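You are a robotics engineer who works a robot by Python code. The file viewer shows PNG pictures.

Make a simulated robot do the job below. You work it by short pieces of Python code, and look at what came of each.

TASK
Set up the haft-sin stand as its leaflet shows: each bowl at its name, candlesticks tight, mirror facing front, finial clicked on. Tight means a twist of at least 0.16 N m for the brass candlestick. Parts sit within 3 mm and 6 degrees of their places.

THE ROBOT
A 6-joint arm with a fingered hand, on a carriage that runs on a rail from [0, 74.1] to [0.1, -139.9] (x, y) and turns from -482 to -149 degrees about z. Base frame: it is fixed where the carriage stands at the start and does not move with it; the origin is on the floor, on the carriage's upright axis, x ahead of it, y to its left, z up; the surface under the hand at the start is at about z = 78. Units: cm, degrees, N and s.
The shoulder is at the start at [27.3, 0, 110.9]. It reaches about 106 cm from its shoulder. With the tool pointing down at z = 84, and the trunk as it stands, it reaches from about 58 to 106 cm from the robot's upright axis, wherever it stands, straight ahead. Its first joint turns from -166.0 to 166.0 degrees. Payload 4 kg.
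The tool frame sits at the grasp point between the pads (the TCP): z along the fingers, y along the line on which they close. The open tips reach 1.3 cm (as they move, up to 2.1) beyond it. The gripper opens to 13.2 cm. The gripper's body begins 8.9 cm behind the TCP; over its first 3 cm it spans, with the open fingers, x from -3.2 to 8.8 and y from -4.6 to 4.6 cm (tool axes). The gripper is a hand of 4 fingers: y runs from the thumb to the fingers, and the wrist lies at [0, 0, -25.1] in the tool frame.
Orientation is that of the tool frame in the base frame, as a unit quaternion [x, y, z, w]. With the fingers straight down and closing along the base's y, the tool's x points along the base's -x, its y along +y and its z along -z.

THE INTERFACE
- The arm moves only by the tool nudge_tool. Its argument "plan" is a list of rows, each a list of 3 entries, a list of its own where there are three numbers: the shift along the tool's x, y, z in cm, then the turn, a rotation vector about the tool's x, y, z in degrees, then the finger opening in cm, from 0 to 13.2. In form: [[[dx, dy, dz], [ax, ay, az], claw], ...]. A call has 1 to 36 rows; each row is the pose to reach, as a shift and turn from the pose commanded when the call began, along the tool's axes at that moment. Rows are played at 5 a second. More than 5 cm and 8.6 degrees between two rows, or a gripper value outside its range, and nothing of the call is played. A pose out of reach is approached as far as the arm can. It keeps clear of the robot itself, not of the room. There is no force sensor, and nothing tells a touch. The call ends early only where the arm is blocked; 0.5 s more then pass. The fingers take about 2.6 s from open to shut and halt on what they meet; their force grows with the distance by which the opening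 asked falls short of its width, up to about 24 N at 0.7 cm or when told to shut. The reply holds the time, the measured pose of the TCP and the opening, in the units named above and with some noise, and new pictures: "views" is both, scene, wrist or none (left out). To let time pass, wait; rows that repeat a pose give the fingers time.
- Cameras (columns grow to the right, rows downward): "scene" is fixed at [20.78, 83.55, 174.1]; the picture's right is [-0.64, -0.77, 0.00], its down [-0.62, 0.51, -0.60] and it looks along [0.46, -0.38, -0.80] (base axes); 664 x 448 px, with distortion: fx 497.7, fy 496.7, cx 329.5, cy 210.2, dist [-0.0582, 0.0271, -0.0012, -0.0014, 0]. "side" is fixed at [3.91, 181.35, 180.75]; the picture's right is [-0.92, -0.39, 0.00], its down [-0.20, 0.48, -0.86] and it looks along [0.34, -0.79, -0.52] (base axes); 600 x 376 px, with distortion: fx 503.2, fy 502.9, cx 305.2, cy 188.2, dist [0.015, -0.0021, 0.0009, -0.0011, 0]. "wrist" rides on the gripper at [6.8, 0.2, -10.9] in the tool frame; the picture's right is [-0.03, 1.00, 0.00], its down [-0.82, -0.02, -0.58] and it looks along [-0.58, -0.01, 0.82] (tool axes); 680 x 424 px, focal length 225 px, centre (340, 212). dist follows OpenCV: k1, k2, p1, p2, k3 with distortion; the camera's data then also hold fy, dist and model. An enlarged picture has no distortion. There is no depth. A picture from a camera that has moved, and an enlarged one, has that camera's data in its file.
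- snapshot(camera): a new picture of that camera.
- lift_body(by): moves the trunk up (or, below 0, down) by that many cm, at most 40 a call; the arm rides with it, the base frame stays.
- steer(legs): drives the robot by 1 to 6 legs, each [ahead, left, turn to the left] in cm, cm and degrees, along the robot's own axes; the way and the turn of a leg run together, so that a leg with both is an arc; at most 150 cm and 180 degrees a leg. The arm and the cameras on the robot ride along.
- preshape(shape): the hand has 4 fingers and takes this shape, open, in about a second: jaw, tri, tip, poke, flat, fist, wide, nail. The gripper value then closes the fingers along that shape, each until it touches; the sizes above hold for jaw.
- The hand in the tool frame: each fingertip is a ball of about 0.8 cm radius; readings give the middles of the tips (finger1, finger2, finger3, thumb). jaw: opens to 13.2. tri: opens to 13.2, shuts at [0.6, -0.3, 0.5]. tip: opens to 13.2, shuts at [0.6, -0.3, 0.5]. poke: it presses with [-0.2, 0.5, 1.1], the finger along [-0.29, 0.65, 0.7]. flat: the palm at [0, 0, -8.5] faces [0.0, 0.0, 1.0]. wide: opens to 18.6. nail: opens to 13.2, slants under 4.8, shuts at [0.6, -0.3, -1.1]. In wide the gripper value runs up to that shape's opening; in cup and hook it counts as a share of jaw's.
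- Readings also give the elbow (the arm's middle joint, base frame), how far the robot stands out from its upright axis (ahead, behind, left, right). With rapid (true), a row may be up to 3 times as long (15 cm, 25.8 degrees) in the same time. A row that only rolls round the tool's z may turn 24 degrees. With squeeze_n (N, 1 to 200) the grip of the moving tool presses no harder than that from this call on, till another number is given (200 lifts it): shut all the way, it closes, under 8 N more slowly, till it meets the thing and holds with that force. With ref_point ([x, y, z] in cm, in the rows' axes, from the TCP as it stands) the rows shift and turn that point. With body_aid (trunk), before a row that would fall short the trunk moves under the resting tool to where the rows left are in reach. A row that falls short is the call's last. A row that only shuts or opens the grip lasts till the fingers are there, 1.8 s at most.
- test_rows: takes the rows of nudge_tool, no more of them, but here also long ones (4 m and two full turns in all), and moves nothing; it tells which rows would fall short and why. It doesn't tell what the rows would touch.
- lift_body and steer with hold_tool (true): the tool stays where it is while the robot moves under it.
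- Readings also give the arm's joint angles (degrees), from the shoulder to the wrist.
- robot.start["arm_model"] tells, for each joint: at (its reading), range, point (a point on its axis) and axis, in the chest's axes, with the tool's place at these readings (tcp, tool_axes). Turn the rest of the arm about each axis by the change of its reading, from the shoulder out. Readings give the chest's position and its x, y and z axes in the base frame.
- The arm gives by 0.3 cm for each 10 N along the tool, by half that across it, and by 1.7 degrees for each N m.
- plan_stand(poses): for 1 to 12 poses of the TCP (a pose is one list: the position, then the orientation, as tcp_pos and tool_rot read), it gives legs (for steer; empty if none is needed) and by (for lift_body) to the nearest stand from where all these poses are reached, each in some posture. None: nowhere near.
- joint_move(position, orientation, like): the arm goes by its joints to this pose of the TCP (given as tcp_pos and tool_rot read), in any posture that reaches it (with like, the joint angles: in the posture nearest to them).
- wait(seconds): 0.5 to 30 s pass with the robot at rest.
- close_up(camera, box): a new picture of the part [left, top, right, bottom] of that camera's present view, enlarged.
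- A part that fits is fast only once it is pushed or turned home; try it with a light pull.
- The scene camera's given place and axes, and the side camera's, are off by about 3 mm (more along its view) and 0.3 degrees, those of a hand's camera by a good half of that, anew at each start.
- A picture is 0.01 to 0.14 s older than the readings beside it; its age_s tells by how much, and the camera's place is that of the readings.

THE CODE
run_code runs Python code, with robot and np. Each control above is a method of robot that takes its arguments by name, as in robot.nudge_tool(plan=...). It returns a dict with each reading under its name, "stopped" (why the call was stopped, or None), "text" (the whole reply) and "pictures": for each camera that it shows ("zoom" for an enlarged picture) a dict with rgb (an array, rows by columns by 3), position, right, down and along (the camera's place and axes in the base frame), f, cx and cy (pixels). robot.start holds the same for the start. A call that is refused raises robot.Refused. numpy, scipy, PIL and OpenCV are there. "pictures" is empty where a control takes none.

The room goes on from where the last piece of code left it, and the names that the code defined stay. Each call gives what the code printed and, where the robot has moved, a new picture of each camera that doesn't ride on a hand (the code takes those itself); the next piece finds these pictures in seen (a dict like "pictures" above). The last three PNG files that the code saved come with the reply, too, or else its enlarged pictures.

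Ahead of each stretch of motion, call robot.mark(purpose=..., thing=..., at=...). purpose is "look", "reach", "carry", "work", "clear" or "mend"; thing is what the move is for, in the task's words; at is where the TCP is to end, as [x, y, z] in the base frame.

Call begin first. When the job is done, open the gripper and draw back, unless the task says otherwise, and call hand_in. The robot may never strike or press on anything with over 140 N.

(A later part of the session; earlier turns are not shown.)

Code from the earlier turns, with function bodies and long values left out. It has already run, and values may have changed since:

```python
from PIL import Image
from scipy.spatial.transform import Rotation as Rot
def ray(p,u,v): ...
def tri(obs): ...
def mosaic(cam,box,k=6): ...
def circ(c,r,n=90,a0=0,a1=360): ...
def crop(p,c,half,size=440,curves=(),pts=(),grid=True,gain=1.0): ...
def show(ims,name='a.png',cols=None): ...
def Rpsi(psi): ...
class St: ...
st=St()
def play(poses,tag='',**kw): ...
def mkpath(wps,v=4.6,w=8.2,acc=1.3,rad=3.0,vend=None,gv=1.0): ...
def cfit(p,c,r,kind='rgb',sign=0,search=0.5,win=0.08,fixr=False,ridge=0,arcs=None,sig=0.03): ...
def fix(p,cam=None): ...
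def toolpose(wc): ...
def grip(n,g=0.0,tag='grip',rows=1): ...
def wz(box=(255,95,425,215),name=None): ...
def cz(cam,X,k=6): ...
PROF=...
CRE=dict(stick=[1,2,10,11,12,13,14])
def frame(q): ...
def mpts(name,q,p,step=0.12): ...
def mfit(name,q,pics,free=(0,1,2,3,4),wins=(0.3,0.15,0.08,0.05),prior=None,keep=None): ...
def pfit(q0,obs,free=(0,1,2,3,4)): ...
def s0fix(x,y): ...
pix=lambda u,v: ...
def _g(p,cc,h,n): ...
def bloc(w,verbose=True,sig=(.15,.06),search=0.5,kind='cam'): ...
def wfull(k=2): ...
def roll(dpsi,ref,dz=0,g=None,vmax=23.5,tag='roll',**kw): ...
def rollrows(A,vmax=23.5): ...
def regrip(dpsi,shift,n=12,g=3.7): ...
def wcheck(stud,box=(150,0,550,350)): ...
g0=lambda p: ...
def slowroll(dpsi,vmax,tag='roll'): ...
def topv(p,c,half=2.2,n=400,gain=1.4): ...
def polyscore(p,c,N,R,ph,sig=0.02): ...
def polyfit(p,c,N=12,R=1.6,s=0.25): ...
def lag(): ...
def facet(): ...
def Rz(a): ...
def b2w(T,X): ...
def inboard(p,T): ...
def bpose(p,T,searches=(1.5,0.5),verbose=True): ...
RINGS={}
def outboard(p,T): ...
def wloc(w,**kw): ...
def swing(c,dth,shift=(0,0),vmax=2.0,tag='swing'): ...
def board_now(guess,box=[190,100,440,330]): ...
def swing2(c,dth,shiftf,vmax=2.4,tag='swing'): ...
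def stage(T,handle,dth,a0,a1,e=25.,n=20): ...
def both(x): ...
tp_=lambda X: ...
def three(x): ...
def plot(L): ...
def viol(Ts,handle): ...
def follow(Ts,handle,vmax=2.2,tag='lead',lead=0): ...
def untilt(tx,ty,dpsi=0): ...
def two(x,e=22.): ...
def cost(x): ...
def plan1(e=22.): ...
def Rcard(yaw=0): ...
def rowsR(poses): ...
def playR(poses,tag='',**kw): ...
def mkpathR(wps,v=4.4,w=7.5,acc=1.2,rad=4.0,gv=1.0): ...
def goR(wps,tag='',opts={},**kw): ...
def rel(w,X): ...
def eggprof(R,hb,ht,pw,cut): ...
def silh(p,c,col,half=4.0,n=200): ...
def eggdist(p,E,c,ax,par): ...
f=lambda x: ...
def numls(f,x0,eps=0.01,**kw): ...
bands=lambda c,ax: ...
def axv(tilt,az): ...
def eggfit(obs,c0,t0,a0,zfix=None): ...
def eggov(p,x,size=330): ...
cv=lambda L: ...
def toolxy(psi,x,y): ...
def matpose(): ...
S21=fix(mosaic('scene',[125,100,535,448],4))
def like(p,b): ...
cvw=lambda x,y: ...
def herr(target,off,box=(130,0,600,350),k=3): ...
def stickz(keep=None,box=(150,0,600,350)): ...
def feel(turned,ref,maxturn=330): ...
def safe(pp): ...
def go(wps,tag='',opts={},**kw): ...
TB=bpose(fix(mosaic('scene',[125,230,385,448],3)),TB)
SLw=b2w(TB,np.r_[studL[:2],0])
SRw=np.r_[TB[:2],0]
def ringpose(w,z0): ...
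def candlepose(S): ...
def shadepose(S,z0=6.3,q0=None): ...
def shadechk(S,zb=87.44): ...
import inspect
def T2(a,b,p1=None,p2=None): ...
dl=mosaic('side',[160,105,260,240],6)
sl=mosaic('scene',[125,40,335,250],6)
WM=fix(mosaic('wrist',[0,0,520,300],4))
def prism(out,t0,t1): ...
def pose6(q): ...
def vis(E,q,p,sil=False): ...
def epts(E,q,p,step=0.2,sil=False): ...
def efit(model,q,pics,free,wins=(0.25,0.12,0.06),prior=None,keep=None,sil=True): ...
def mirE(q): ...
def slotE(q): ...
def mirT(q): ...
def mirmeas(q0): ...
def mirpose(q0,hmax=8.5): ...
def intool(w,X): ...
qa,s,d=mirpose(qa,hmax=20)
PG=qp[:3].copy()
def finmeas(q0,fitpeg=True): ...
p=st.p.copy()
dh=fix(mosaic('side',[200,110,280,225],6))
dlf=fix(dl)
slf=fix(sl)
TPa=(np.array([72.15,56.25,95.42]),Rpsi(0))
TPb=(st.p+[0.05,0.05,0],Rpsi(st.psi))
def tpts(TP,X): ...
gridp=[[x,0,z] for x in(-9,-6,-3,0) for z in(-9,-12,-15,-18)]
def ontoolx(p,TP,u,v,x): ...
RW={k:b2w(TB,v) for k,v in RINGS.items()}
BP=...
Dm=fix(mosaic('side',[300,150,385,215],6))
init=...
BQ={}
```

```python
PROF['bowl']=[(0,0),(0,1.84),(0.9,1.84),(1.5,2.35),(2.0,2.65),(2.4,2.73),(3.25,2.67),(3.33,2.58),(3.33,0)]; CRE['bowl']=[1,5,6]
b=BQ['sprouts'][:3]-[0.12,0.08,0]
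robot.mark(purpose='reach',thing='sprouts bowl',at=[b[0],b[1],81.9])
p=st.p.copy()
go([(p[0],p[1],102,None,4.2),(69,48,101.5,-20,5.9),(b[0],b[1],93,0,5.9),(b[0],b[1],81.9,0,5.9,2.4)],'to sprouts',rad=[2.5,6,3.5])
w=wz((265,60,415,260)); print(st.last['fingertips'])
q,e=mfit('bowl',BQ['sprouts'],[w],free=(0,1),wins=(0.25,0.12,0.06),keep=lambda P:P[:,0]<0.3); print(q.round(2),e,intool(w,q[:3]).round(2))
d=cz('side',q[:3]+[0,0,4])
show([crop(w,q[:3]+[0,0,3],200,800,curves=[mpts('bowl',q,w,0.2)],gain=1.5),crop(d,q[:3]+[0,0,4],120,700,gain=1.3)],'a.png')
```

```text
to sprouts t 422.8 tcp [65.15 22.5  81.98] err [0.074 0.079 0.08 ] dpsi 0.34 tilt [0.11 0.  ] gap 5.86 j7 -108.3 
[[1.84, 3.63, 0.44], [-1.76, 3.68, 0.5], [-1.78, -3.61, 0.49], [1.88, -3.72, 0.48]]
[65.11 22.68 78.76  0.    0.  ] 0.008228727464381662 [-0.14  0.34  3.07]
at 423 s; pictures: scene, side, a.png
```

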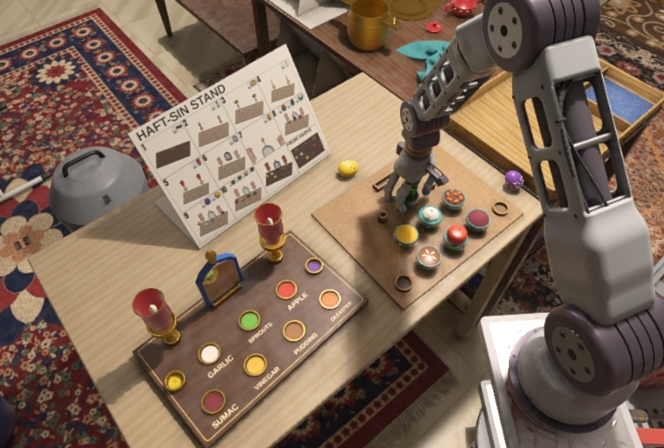

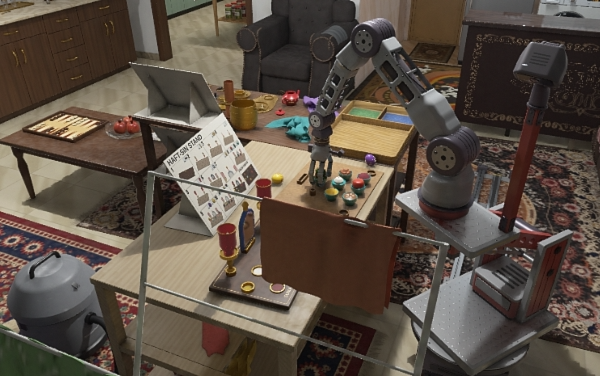

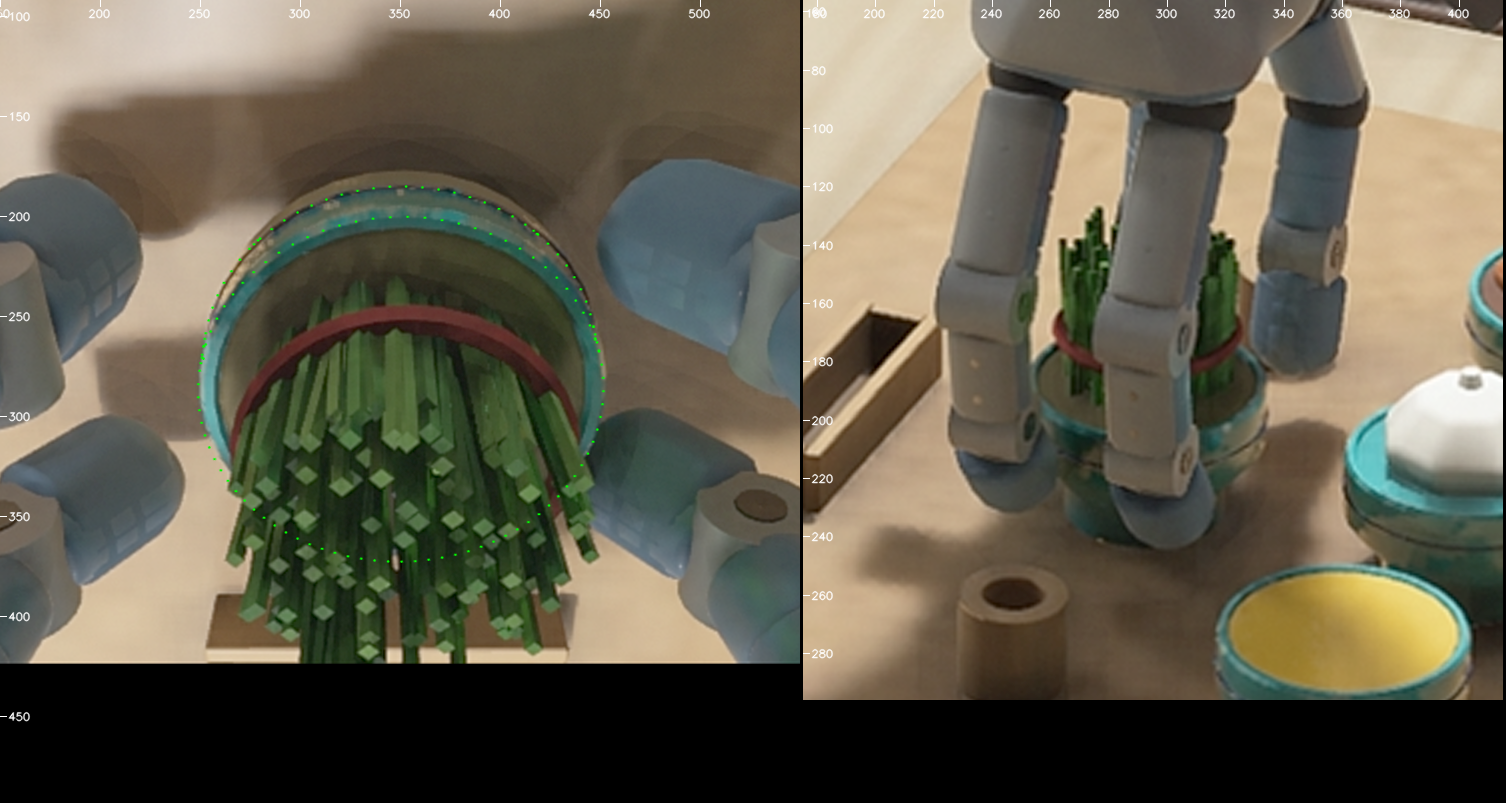

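```python
t=rel(w,np.r_[q[:2],81.75]); print(t)
play([(t,0,5.5)],'centre')
grip(8)
w=wz((265,60,415,260))
for h,r0,kw in((3.3,2.55,dict(kind='teal',ridge=0.2)),(2.4,2.72,dict(kind='rgb',ridge=0.05,sign=-1))):
    print(cfit(w,np.r_[q[:2],78.76+h],r0,arcs=[(80,280)],search=0.2,**kw))
q,e=mfit('bowl',q,[w],free=(0,1),wins=(0.25,0.12,0.06),keep=lambda P:P[:,0]<0.3); print(q.round(2),e,intool(w,q[:3]).round(2))
show([crop(w,q[:3]+[0,0,3],150,800,curves=[mpts('bowl',q,w,0.2)],gain=1.5)],'a.png')
```

```text
[65.218 22.76  81.816]
centre t 423.5 tcp [65.25 22.7  81.86] err [ 0.032 -0.06   0.044] dpsi 0.23 tilt [0.11 0.  ] gap 5.21 j7 -107.9 
grip t 424.8 tcp [65.25 22.69 81.86] err [ 0.032 -0.07   0.044] dpsi 0.34 tilt [0.11 0.  ] gap 3.9 j7 -107.9 
[[1.76, 2.84, 0.52], [-1.76, 2.72, 0.49], [-1.71, -2.74, 0.52], [1.79, -2.78, 0.5]]
(array([65.298, 22.693, 82.06 ]), np.float64(2.5446626053883907), 0.009922246453224681)
(array([65.05, 22.71, 81.16]), np.float64(2.61261394338491), 0.007671790261674889)
[65.22 22.7  78.76  0.    0.  ] 0.014912507491163577 [0.06 0.04 3.15]
at 425 s; pictures: scene, side, a.png
```

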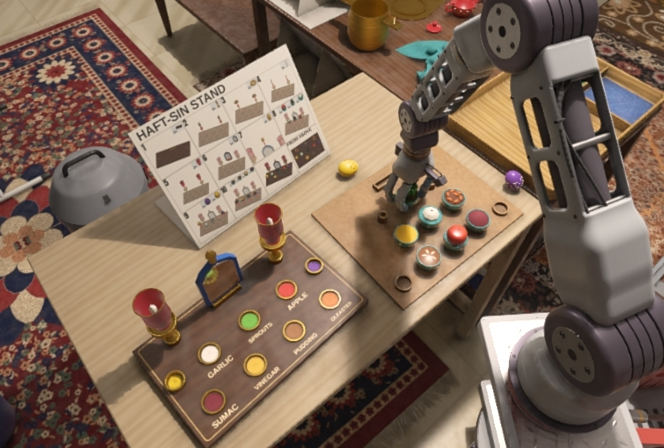

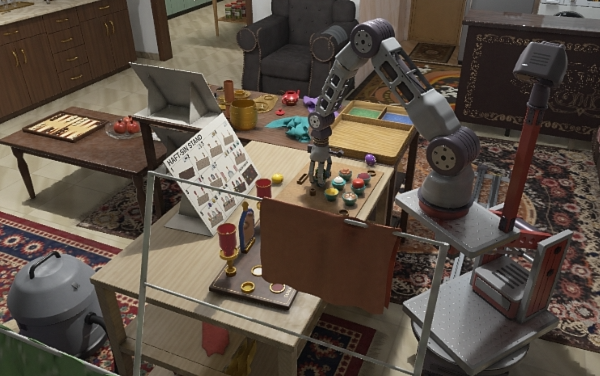

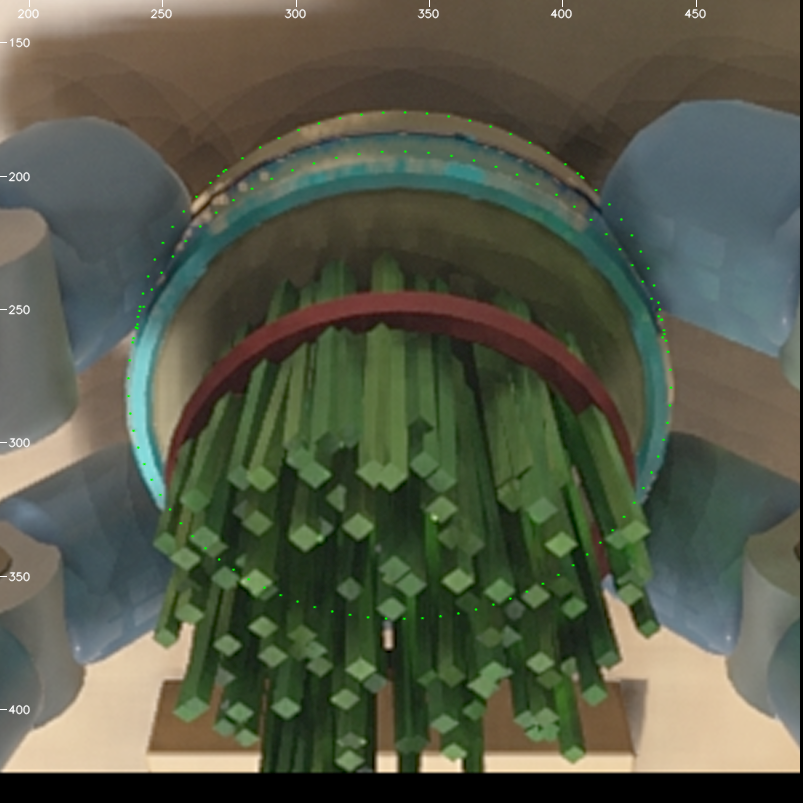

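```python
R_=RW['sprouts']; Wb0=w
robot.mark(purpose='carry',thing='sprouts bowl',at=[R_[0],R_[1],82.9])
p=st.p.copy()
go([(p[0],p[1],88.5,0,0,2.0),(62.0,52,88.5,3,0,4.0),(R_[0]-0.1,R_[1]-0.05,88,4.4,0,3.2),(R_[0]-0.1,R_[1]-0.05,83.8,4.4,0,1.4)],'carry sprouts',rad=[3,6,2.5],acc=1.0)
print(st.last['fingertips'])
def bowlmeas(name,zb,gain=1.4,rim='teal'):
    R_=RW[name]
    wl=wloc(wfull(2)); w=like(wz((265,60,415,260)),wl); tp,tR=toolpose(wl)
    c0=tp+tR.apply([0,0,0]); 
    c,r,e=cfit(w,np.r_[c0[:2],zb+3.3],2.55,arcs=[(80+st.psi,280+st.psi)] if name in('sprouts','apple') else None,search=0.3,kind='teal',ridge=0.2,fixr=True)
    print('tcp',tp.round(2),'rim (wrist)',c.round(2),round(e,3),'rel ring',(c-R_)[:2].round(2),'in tool',intool(w,c).round(2))
    s=cz('scene',np.r_[R_[:2],82]); d=cz('side',np.r_[R_[:2],82]); q=np.r_[c[:2],zb,0,0]
    rings=np.vstack([circ(R_,1.93,60),circ(R_,2.22,60)])
    show([crop(s,q[:3]+[0,0,1.5],120,560,curves=[mpts('bowl',q,s,0.25),rings],gain=gain),crop(d,q[:3]+[0,0,1.5],80,560,curves=[mpts('bowl',q,d,0.25),rings],gain=gain),crop(w,c,150,560,curves=[circ(c,2.55,60),rings],gain=gain)],'a.png')
    return c,tp,s,d,w
c,tp,s,d,w=bowlmeas('sprouts',80.7)
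```

```text
carry sprouts t 429.4 tcp [63.52 69.21 83.62] err [ 0.093 -0.055 -0.18 ] dpsi -0.27 tilt [ 0.   -0.11] gap 3.79 j7 -60.9 
[[1.76, 2.7, 0.45], [-1.76, 2.72, 0.49], [-1.85, -2.57, 0.45], [1.94, -2.62, 0.57]]
bloc n 21 d [-0.018  0.163  0.067  0.023  0.039  0.034] sd [0.015 0.014 0.013] rms 0.004
tcp [63.43 69.27 83.68] rim (wrist) [63.37 69.3  84.  ] 0.01 rel ring [-0.15 -0.02] in tool [ 0.05  0.03 -0.32]
at 429 s; pictures: scene, side, a.png
```

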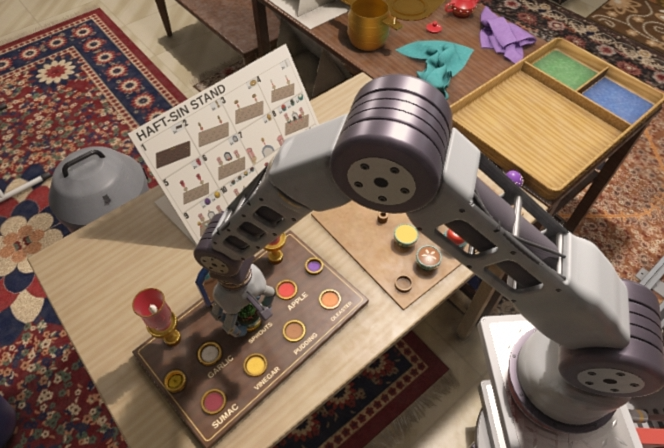

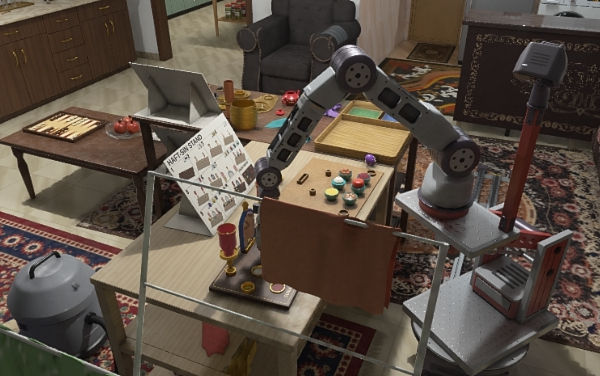

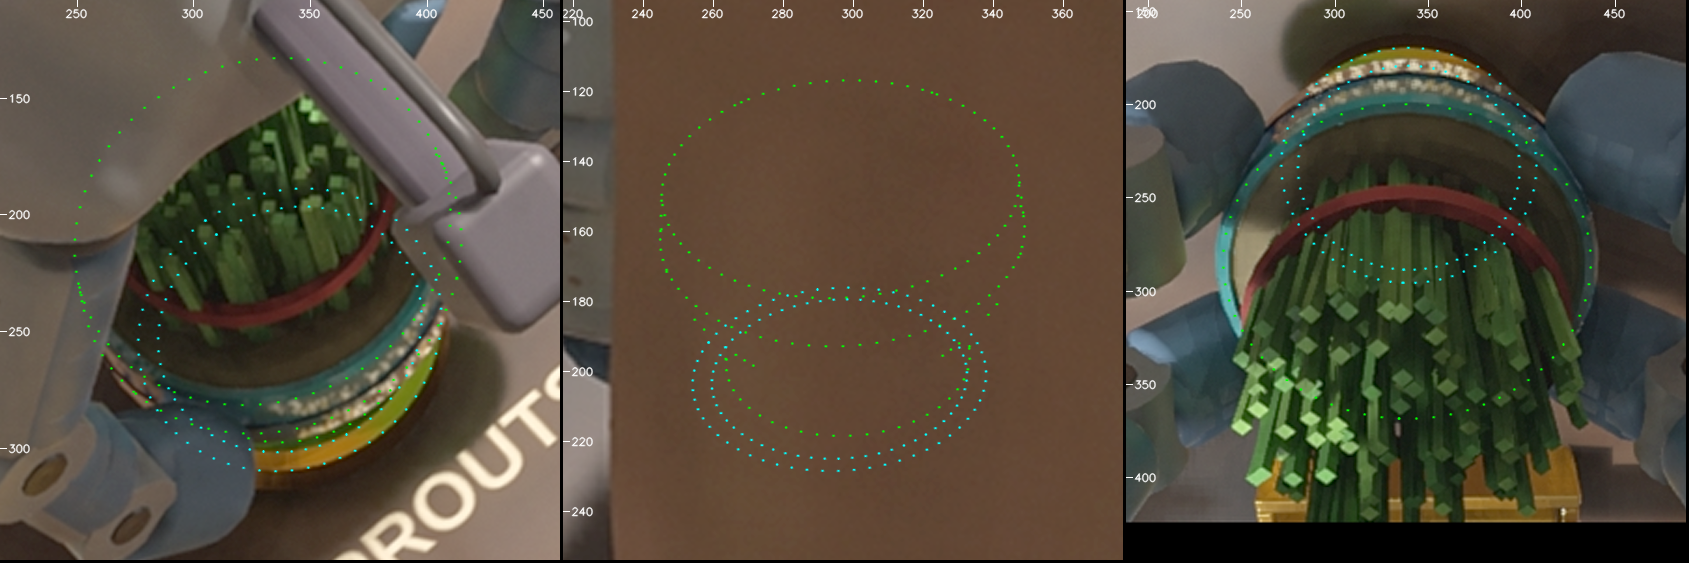

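```python
def bowlmeas(name,zt=3.12,gain=1.4):
    R_=RW[name]
    wl=wloc(wfull(2)); w=like(wz((265,60,415,260)),wl); tp,tR=toolpose(wl); zb=tp[2]-zt
    kw=dict(kind='gold',sign=-1) if name=='vinegar' else dict(kind='teal',ridge=0.2)
    c,r,e=cfit(w,np.r_[tp[:2],zb+3.3],2.47 if name=='vinegar' else 2.55,arcs=[(80+st.psi,280+st.psi)] if name in('sprouts','apple') else None,search=0.3,fixr=name in('sprouts','apple'),**kw)
    print('tcp',tp.round(2),'bottom %.2f'%zb,'rim',c.round(2),round(r,2),round(e,3),'rel ring',(c-R_)[:2].round(2),'in tool',intool(w,c).round(2))
    s=cz('scene',np.r_[R_[:2],82]); q=np.r_[c[:2],zb,0,0]
    rings=np.vstack([circ(R_,1.93,60),circ(R_,2.22,60)])
    show([crop(s,q[:3]+[0,0,1.5],120,600,curves=[mpts('bowl',q,s,0.25),rings],gain=gain),crop(w,c,150,600,curves=[circ(c,2.55,60),rings],gain=gain)],'a.png')
    return c,tp,zb,s,w
p=st.p+[0.04,0.02,-0.95]
go([(p[0],p[1],p[2],None,0,0.35)],'seat bowl')
c,tp,zb,s,w=bowlmeas('sprouts')
```

```text
seat bowl t 430.4 tcp [63.5  69.3  82.92] err [0.033 0.015 0.07 ] dpsi -0.27 tilt [0. 0.] gap 3.79 j7 -60.9 
bloc n 23 d [-0.008  0.095  0.001  0.049  0.076 -0.02 ] sd [0.015 0.013 0.013] rms 0.005
tcp [63.42 69.26 82.94] bottom 79.82 rim [63.42 69.29 83.12] 2.55 0.012 rel ring [-0.11 -0.03] in tool [-0.    0.03 -0.18]
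at 430 s; pictures: scene, side, a.png
```

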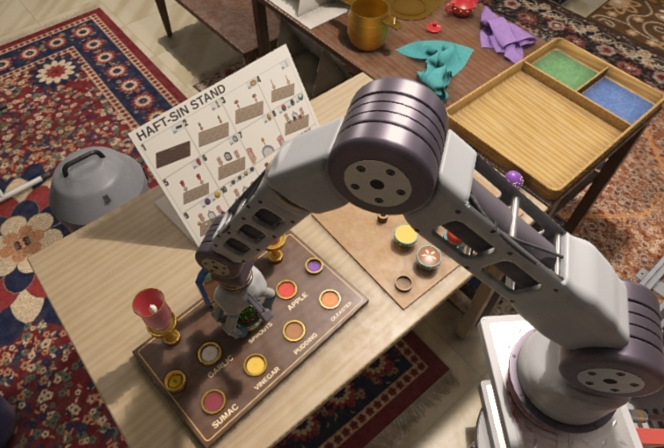

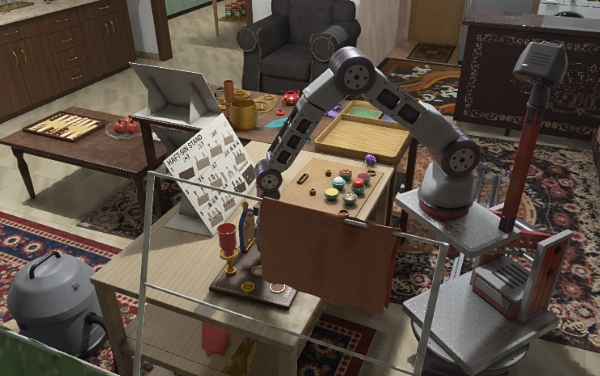

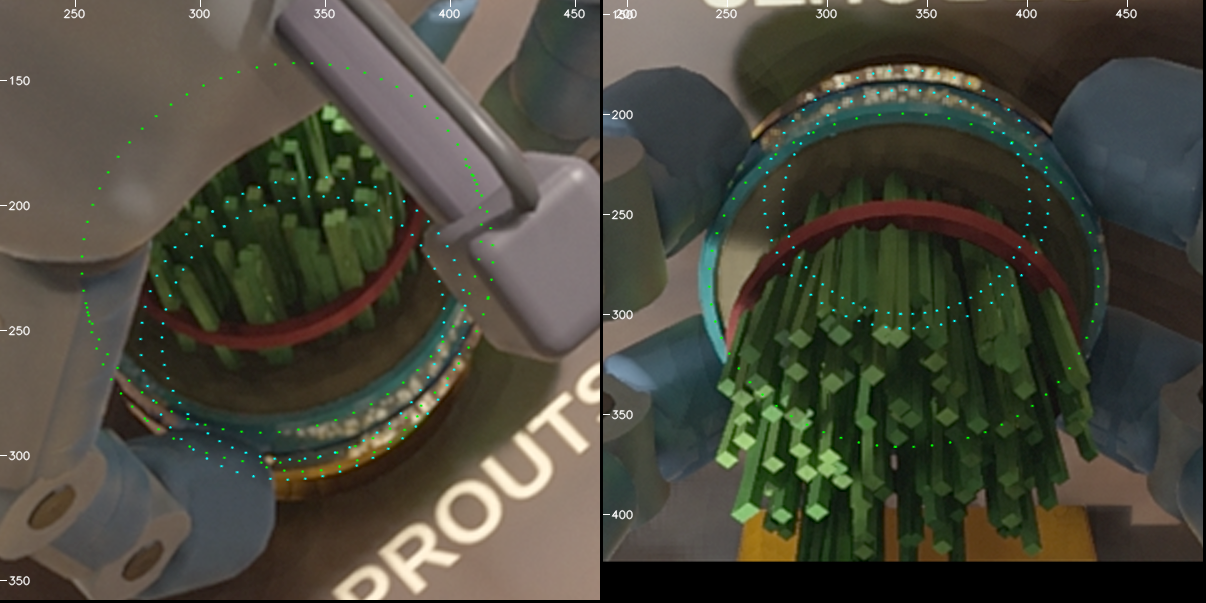

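```python
robot.mark(purpose='clear',thing='sprouts bowl',at=[st.p[0],st.p[1],92])
play([(st.p+[0.03,0,-0.05],st.psi,5.7)],'open')
for k in init:
    if k=='sprouts': continue
    o=[]
    for p_ in(S21,Dm,WM):
        if p_ is WM and k not in('garlic','apple','sumac'): continue
        kw=dict(kind='gold',sign=-1) if k=='vinegar' else dict(kind='teal',ridge=0.2)
        c,r,e=cfit(p_,np.r_[BQ[k][:2],82.06],2.47 if k=='vinegar' else 2.55,search=0.3,fixr=k in('apple','garlic'),**kw); o.append((c[:2].round(2).tolist(),round(float(r),2),round(e,3)))
    print(k,o)
c,tp,zb,s,w=bowlmeas('sprouts',zt=st.p[2]-79.76)
```

```text
open t 431.8 tcp [63.53 69.36 82.86] err [0.033 0.075 0.06 ] dpsi -0.27 tilt [ 0.   -0.11] gap 5.72 j7 -60.9 
vinegar [([57.43, 30.99], 2.47, 0.005), ([57.42, 30.99], 2.47, 0.009)]
garlic [([57.42, 23.15], 2.55, 0.012), ([57.41, 23.18], 2.55, 0.011), ([57.57, 23.12], 2.55, 0.016)]
oleaster [([57.45, 15.1], 2.56, 0.015), ([57.43, 15.17], 2.55, 0.01)]
pudding [([50.04, 31.39], 2.58, 0.012), ([50.03, 31.42], 2.57, 0.01)]
apple [([49.6, 23.05], 2.55, 0.018), ([49.48, 23.05], 2.55, 0.018), ([49.32, 23.33], 2.55, 0.011)]
sumac [([49.73, 15.38], 2.57, 0.014), ([49.7, 15.45], 2.56, 0.009), ([49.75, 15.41], 2.54, 0.01)]
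bloc n 22 d [-0.11   0.047  0.015  0.122  0.006  0.096] sd [0.013 0.014 0.011] rms 0.004
tcp [63.46 69.29 82.89] bottom 79.85 rim [63.41 69.3  83.15] 2.55 0.015 rel ring [-0.11 -0.02] in tool [ 0.05  0.02 -0.26]
at 432 s; pictures: scene, side, a.png
```

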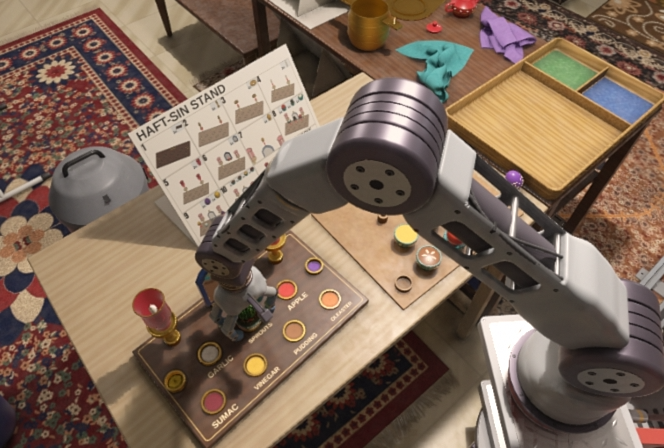

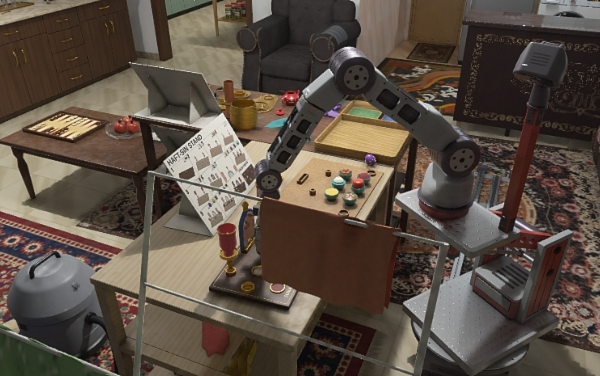

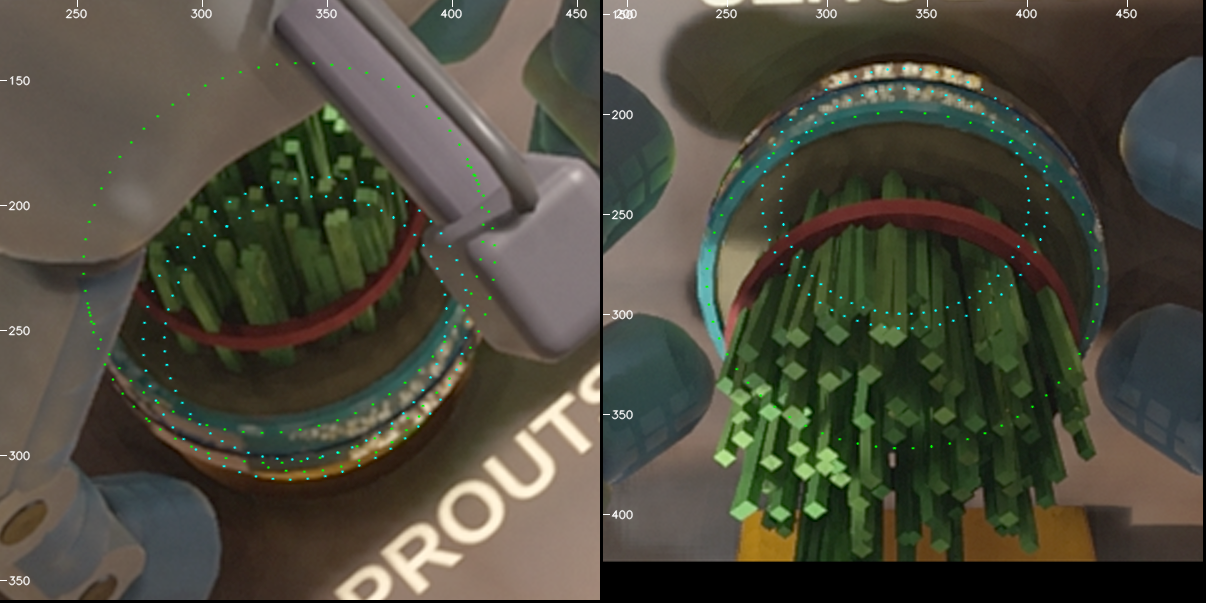

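```python
BC={'vinegar':(57.43,30.99),'garlic':(57.45,23.15),'oleaster':(57.44,15.13),'pudding':(50.04,31.4),'apple':(49.6,23.2),'sumac':(49.72,15.41)}
def bowllook(name,psi=None):
    w=wz((265,60,415,260)); kw=dict(kind='gold',sign=-1) if name=='vinegar' else dict(kind='teal',ridge=0.2)
    tp,tR=toolpose(w)
    c,r,e=cfit(w,np.r_[BC[name],82.06],2.47 if name=='vinegar' else 2.55,arcs=[(80+st.psi,280+st.psi)] if name=='apple' else None,search=0.4,fixr=name=='apple',**kw)
    print('rim',c.round(2),round(r,2),round(e,3),'in tool',intool(w,c).round(2))
    d=cz('side',c+[0,0,1]); s=cz('scene',c+[0,0,1])
    show([crop(w,c,200,600,curves=[circ(c,2.55,60)],gain=1.4),crop(d,c+[0,0,1],120,600,gain=1.3),crop(s,c+[0,0,1],180,600,gain=1.3)],'a.png')
    return c,w
b=np.array(BC['apple'])
robot.mark(purpose='reach',thing='apple bowl',at=[b[0],b[1],81.9])
p=st.p.copy()
go([(p[0],p[1],93.5,None,5.7,3.0),(b[0],b[1],91.5,0,5.6),(b[0],b[1],82.3,0,5.6,2.0)],'to apple',rad=[2.5,3.0])
c,w=bowllook('apple')
```

```text
to apple t 436.4 tcp [49.66 23.17 82.13] err [ 0.06 -0.03 -0.17] dpsi -0.11 tilt [0.   0.11] gap 5.66 j7 -114.8 
rim [49.6  23.02 82.06] 2.55 0.023 in tool [ 0.04 -0.03  0.15]
at 437 s; pictures: scene, side, a.png
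```

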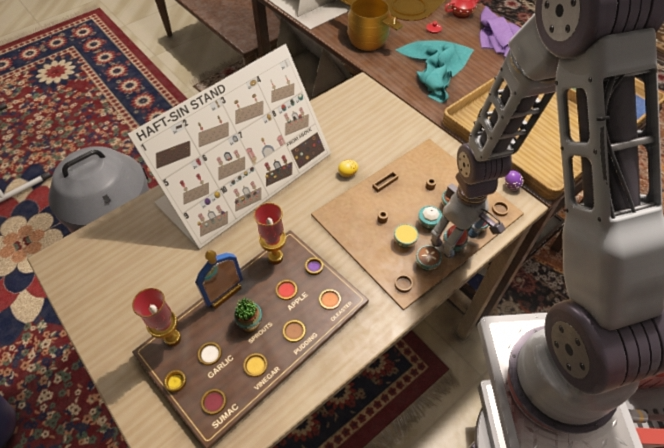

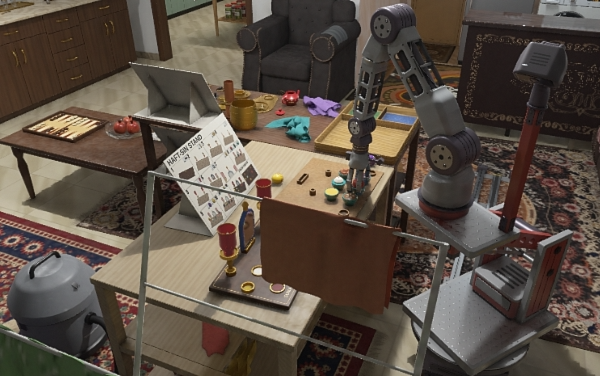

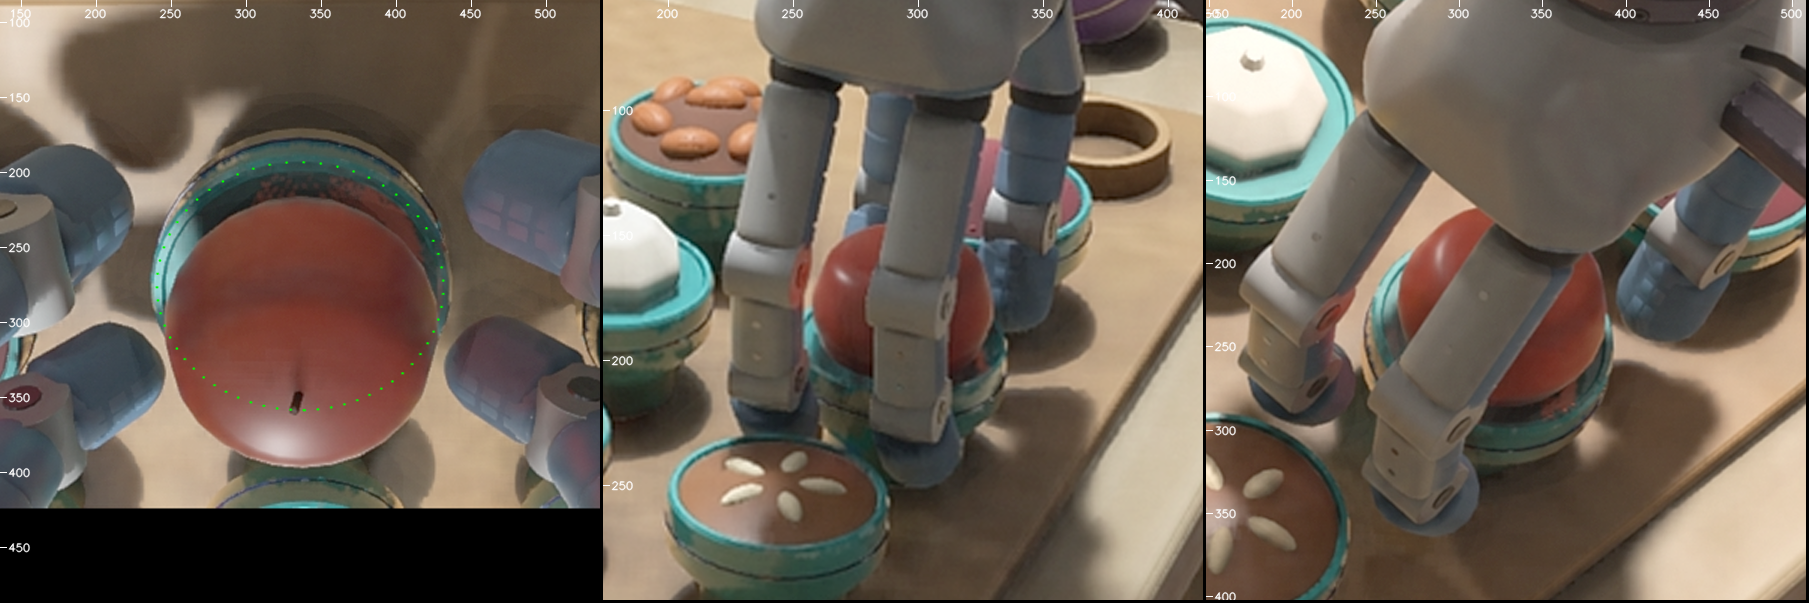

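```python
t=rel(w,np.r_[c[:2],81.87]); print(t)
play([(t,0,5.2)],'centre')
grip(8)
TP=(st.p+[0.03,0,0],Rpsi(0))
X=tpts(TP,[-3,0,-12]); s=cz('scene',X); d=cz('side',X)
show([crop(s,X,160,750,gain=1.5),crop(d,X,110,750,gain=1.5)],'a.png')
```

```text
[49.557 23.166 81.965]
centre t 437.2 tcp [49.73 23.28 81.96] err [ 0.173  0.114 -0.005] dpsi -0.11 tilt [0.   0.11] gap 5.14 j7 -115.0 
grip t 438.5 tcp [49.72 23.28 81.94] err [ 0.163  0.114 -0.025] dpsi -0.11 tilt [0.   0.11] gap 3.8 j7 -114.9 
[[1.82, 2.73, 0.44], [-1.78, 2.67, 0.53], [-1.79, -2.72, 0.49], [1.83, -2.65, 0.49]]
at 439 s; pictures: scene, side, a.png
```

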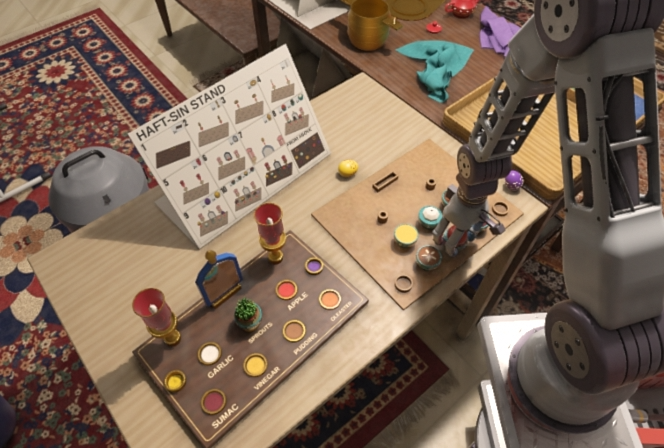

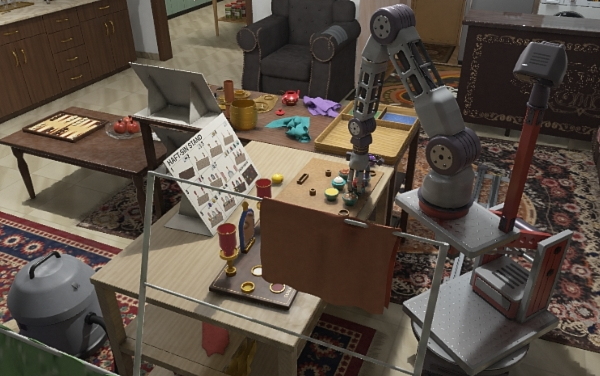

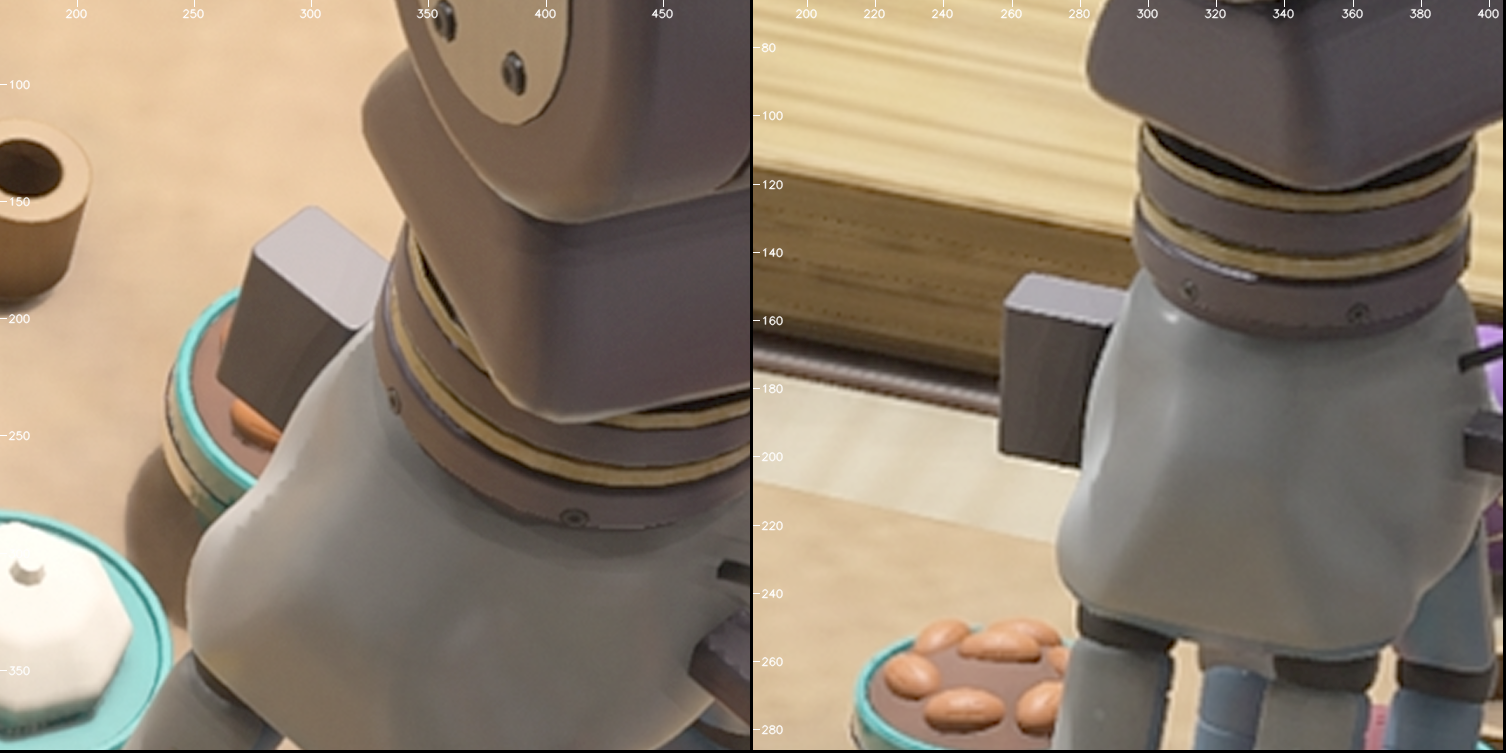

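```python
for a,b in(((275,171),(258,154.5)),((300,151.5),(265.5,146)),((260,225),(256.5,199))):
    X,e=tri([(s,*a),(d,*b)]); print(TP[1].inv().apply(X-TP[0]).round(2),e.round(2))
def handpts(g):
    """sample points (tool frame) with radii"""
    P=[];yt=g/2+0.8; yd=g/2+1.95+0.3*(3.9-g)/3.9*(g<3.9); ym=5.2+0.25*(g-3.9)
    for sx in(1,-1):
        for sy in(1,-1):
            ch=np.array([[1.8*sx,yt*sy,0.5],[1.8*sx,yd*sy,-1.15],[1.8*sx,ym*sy,-4.35],[1.8*sx,3.0*sy,-8.5]])
            for a,b in zip(ch,ch[1:]):
                for t in np.linspace(0,1,7): P.append(np.r_[a+(b-a)*t,0.85 if a[2]>0 and t<0.3 else 1.0])
    for z in np.arange(-9.7,-14,-1.):
        for x in np.linspace(-2.2,2.2,5):
            for y in np.linspace(-3.6,3.6,7): P.append([x,y,z,1.0])
    for z in np.arange(-14,-25,-1.): P.append([0,0,z,3.6])
    for x in np.linspace(-6.4,-3,6):
        for y in(-0.8,0,0.8):
            for z in np.linspace(-9.6,-12.9,5): P.append([x,y,z,0.0])
    for x in np.linspace(4,7.5,5): P.append([x,0.2,-11.2,1.5])
    return np.array(P)
def cyl(c,r,z0,z1): 
    return lambda X:np.hypot(np.maximum(np.hypot(X[:,0]-c[0],X[:,1]-c[1])-r,0),np.maximum(np.maximum(X[:,2]-z1,z0-X[:,2]),0))
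def boxo(c,yaw,h): return lambda X:np.linalg.norm(np.maximum(np.abs(Rz(-yaw).apply(X-c))-h,0),axis=1)
OB={'shadeR':cyl(SRw,2.75,86.8,96.5),'shadeL':cyl(SLw,2.75,86.8,96.5),'stickR':cyl(SRw,2.0,79,87),'stickL':cyl(SLw,2.0,79,87),'mirror':boxo(np.array([71.47,69.93,87]),4.4,np.array([0.6,4.55,7.3])),'finial':cyl(PG,1.1,94,97.4),'sprouts':cyl(RW['sprouts'],2.2,83,88.4),'sproutsB':cyl(RW['sprouts'],2.7,79,83.1)}
def clear(p,R,g,ob=None,n=3):
    H=handpts(g); X=R.apply(H[:,:3])+p; o=[(round(float((f(X)-H[:,3]).min()),2),k) for k,f in (ob or OB).items()]
    return sorted(o)[:n]
for psi in(0,4,8,12,16,20,25): print('apple',psi,clear(np.r_[RW['apple'][:2],82.85],Rpsi(psi),5.6))
for psi in(-12,-8,-4,0,4,8): print('garlic',psi,clear(np.r_[RW['garlic'][:2],82.85],Rpsi(psi),5.6))
```

```text
[ -5.18   0.63 -13.36] [0.01 0.01]
[ -5.19  -0.71 -13.33] [0.03 0.03]
[ -5.2    0.5  -10.21] [0.01 0.01]
apple 0 [(0.0, 'shadeR'), (1.27, 'sprouts'), (1.77, 'sproutsB')]
apple 4 [(0.16, 'shadeR'), (1.51, 'sprouts'), (1.97, 'sproutsB')]
apple 8 [(0.56, 'shadeR'), (1.31, 'sprouts'), (1.81, 'sproutsB')]
apple 12 [(0.98, 'shadeR'), (1.12, 'sprouts'), (1.64, 'sproutsB')]
apple 16 [(0.98, 'sprouts'), (0.99, 'shadeR'), (1.52, 'sproutsB')]
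apple 20 [(0.8, 'shadeR'), (0.91, 'sprouts'), (1.44, 'sproutsB')]
apple 25 [(0.34, 'shadeR'), (0.91, 'sprouts'), (1.1, 'stickR')]
garlic -12 [(0.79, 'shadeL'), (0.9, 'sprouts'), (1.42, 'sproutsB')]
garlic -8 [(0.95, 'sprouts'), (0.98, 'shadeL'), (1.49, 'sproutsB')]
garlic -4 [(1.07, 'shadeL'), (1.08, 'sprouts'), (1.61, 'sproutsB')]
garlic 0 [(0.64, 'shadeL'), (1.26, 'sprouts'), (1.77, 'sproutsB')]
garlic 4 [(0.24, 'shadeL'), (1.5, 'sprouts'), (1.96, 'sproutsB')]
garlic 8 [(0.0, 'shadeL'), (1.32, 'sprouts'), (1.81, 'sproutsB')]
at 439 s; pictures: none, as the robot has not moved
```

```python
src=inspect.getsource(handpts).replace('np.linspace(-6.4,-3,6)','np.linspace(-5.3,-3,6)'); exec(src)
def pathclear(pp,g=None,ob=None):
    o={}
    for p,ps,gg in pp:
        for dd,k in clear(p,ps if isinstance(ps,Rot) else Rpsi(ps),g or gg,ob,4): o[k]=min(o.get(k,99),dd)
    return sorted((v,k) for k,v in o.items())[:4]
R_=RW['apple']; p=st.p.copy()
wps=[(p[0],p[1],90,0,0,2.0),(R_[0]-3,R_[1]-3,90,10,0,4.0),(R_[0]-0.05,R_[1]-0.05,87.5,10,0,2.5),(R_[0]-0.05,R_[1]-0.05,83.95,10,0,1.4)]
print(pathclear(mkpath(wps,rad=[3,5,2],acc=1.0),3.9))
robot.mark(purpose='carry',thing='apple bowl',at=[R_[0],R_[1],82.9])
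go(wps,'carry apple',rad=[3,5,2],acc=1.0)
print(st.last['fingertips'])
c,tp,zb,s,w=bowlmeas('apple',3.15)
```

```text
[(1.17, 'shadeR'), (1.66, 'sprouts'), (2.48, 'stickR'), (2.98, 'sproutsB')]
carry apple t 442.7 tcp [64.34 59.25 83.89] err [ 0.095 -0.043 -0.06 ] dpsi -0.02 tilt [0. 0.] gap 3.84 j7 -76.4 
[[1.82, 2.73, 0.44], [-1.78, 2.67, 0.53], [-1.79, -2.72, 0.49], [1.9, -2.61, 0.5]]
bloc n 18 d [ 0.091  0.09   0.013  0.012 -0.006 -0.007] sd [0.017 0.014 0.018] rms 0.002
tcp [64.24 59.2  83.99] bottom 80.84 rim [64.32 59.21 84.14] 2.55 0.043 rel ring [ 0.03 -0.13] in tool [-0.08 -0.   -0.15]
at 443 s; pictures: scene, side, a.png
```

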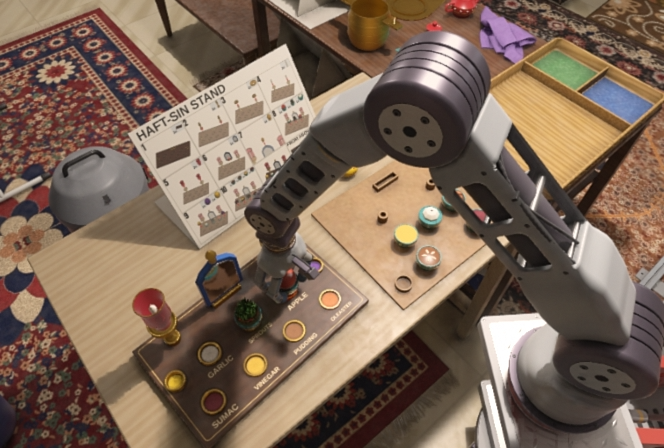

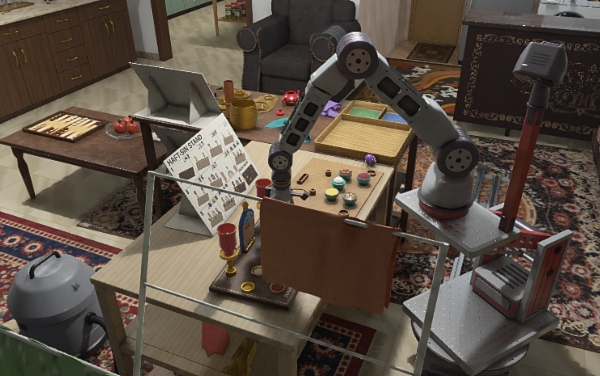

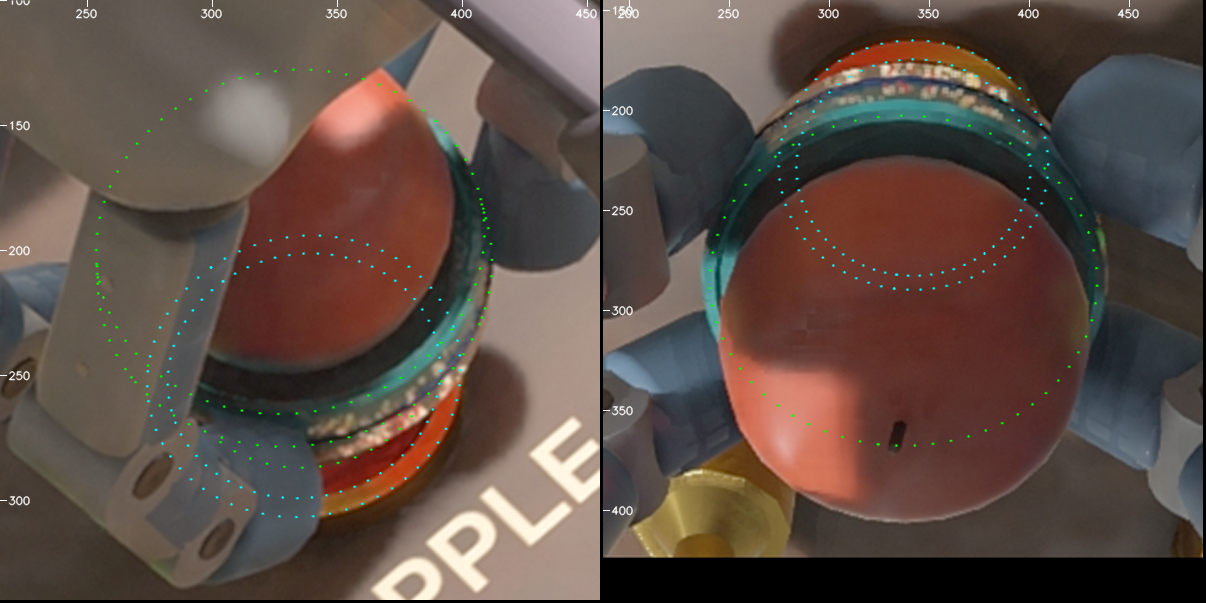

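```python
def seat(dx,dy,dz,tag='seat'):
    p=st.p+[dx,dy,0]; n=max(3,int(np.ceil(dz/0.3)))
    play([(p-[0,0,dz*f],st.psi,st.g) for f in np.sin(np.linspace(0,np.pi/2,n+1)[1:])*0.5+np.linspace(0,1,n+1)[1:]*0.5*np.linspace(0,1,n+1)[1:]],tag)
seat(0.02,0.13,1.13)
c,tp,zb,s,w=bowlmeas('apple',3.15)
```

```text
seat t 444.3 tcp [64.48 59.47 82.93] err [0.215 0.047 0.11 ] dpsi -0.02 tilt [0. 0.] gap 3.76 j7 -76.3 
bloc n 16 d [-0.012  0.108  0.122  0.052  0.029 -0.014] sd [0.017 0.015 0.015] rms 0.004
tcp [64.31 59.46 82.94] bottom 79.79 rim [64.4  59.49 83.09] 2.55 0.04 rel ring [0.11 0.14] in tool [-0.1   0.01 -0.15]
at 444 s; pictures: scene, side, a.png
```

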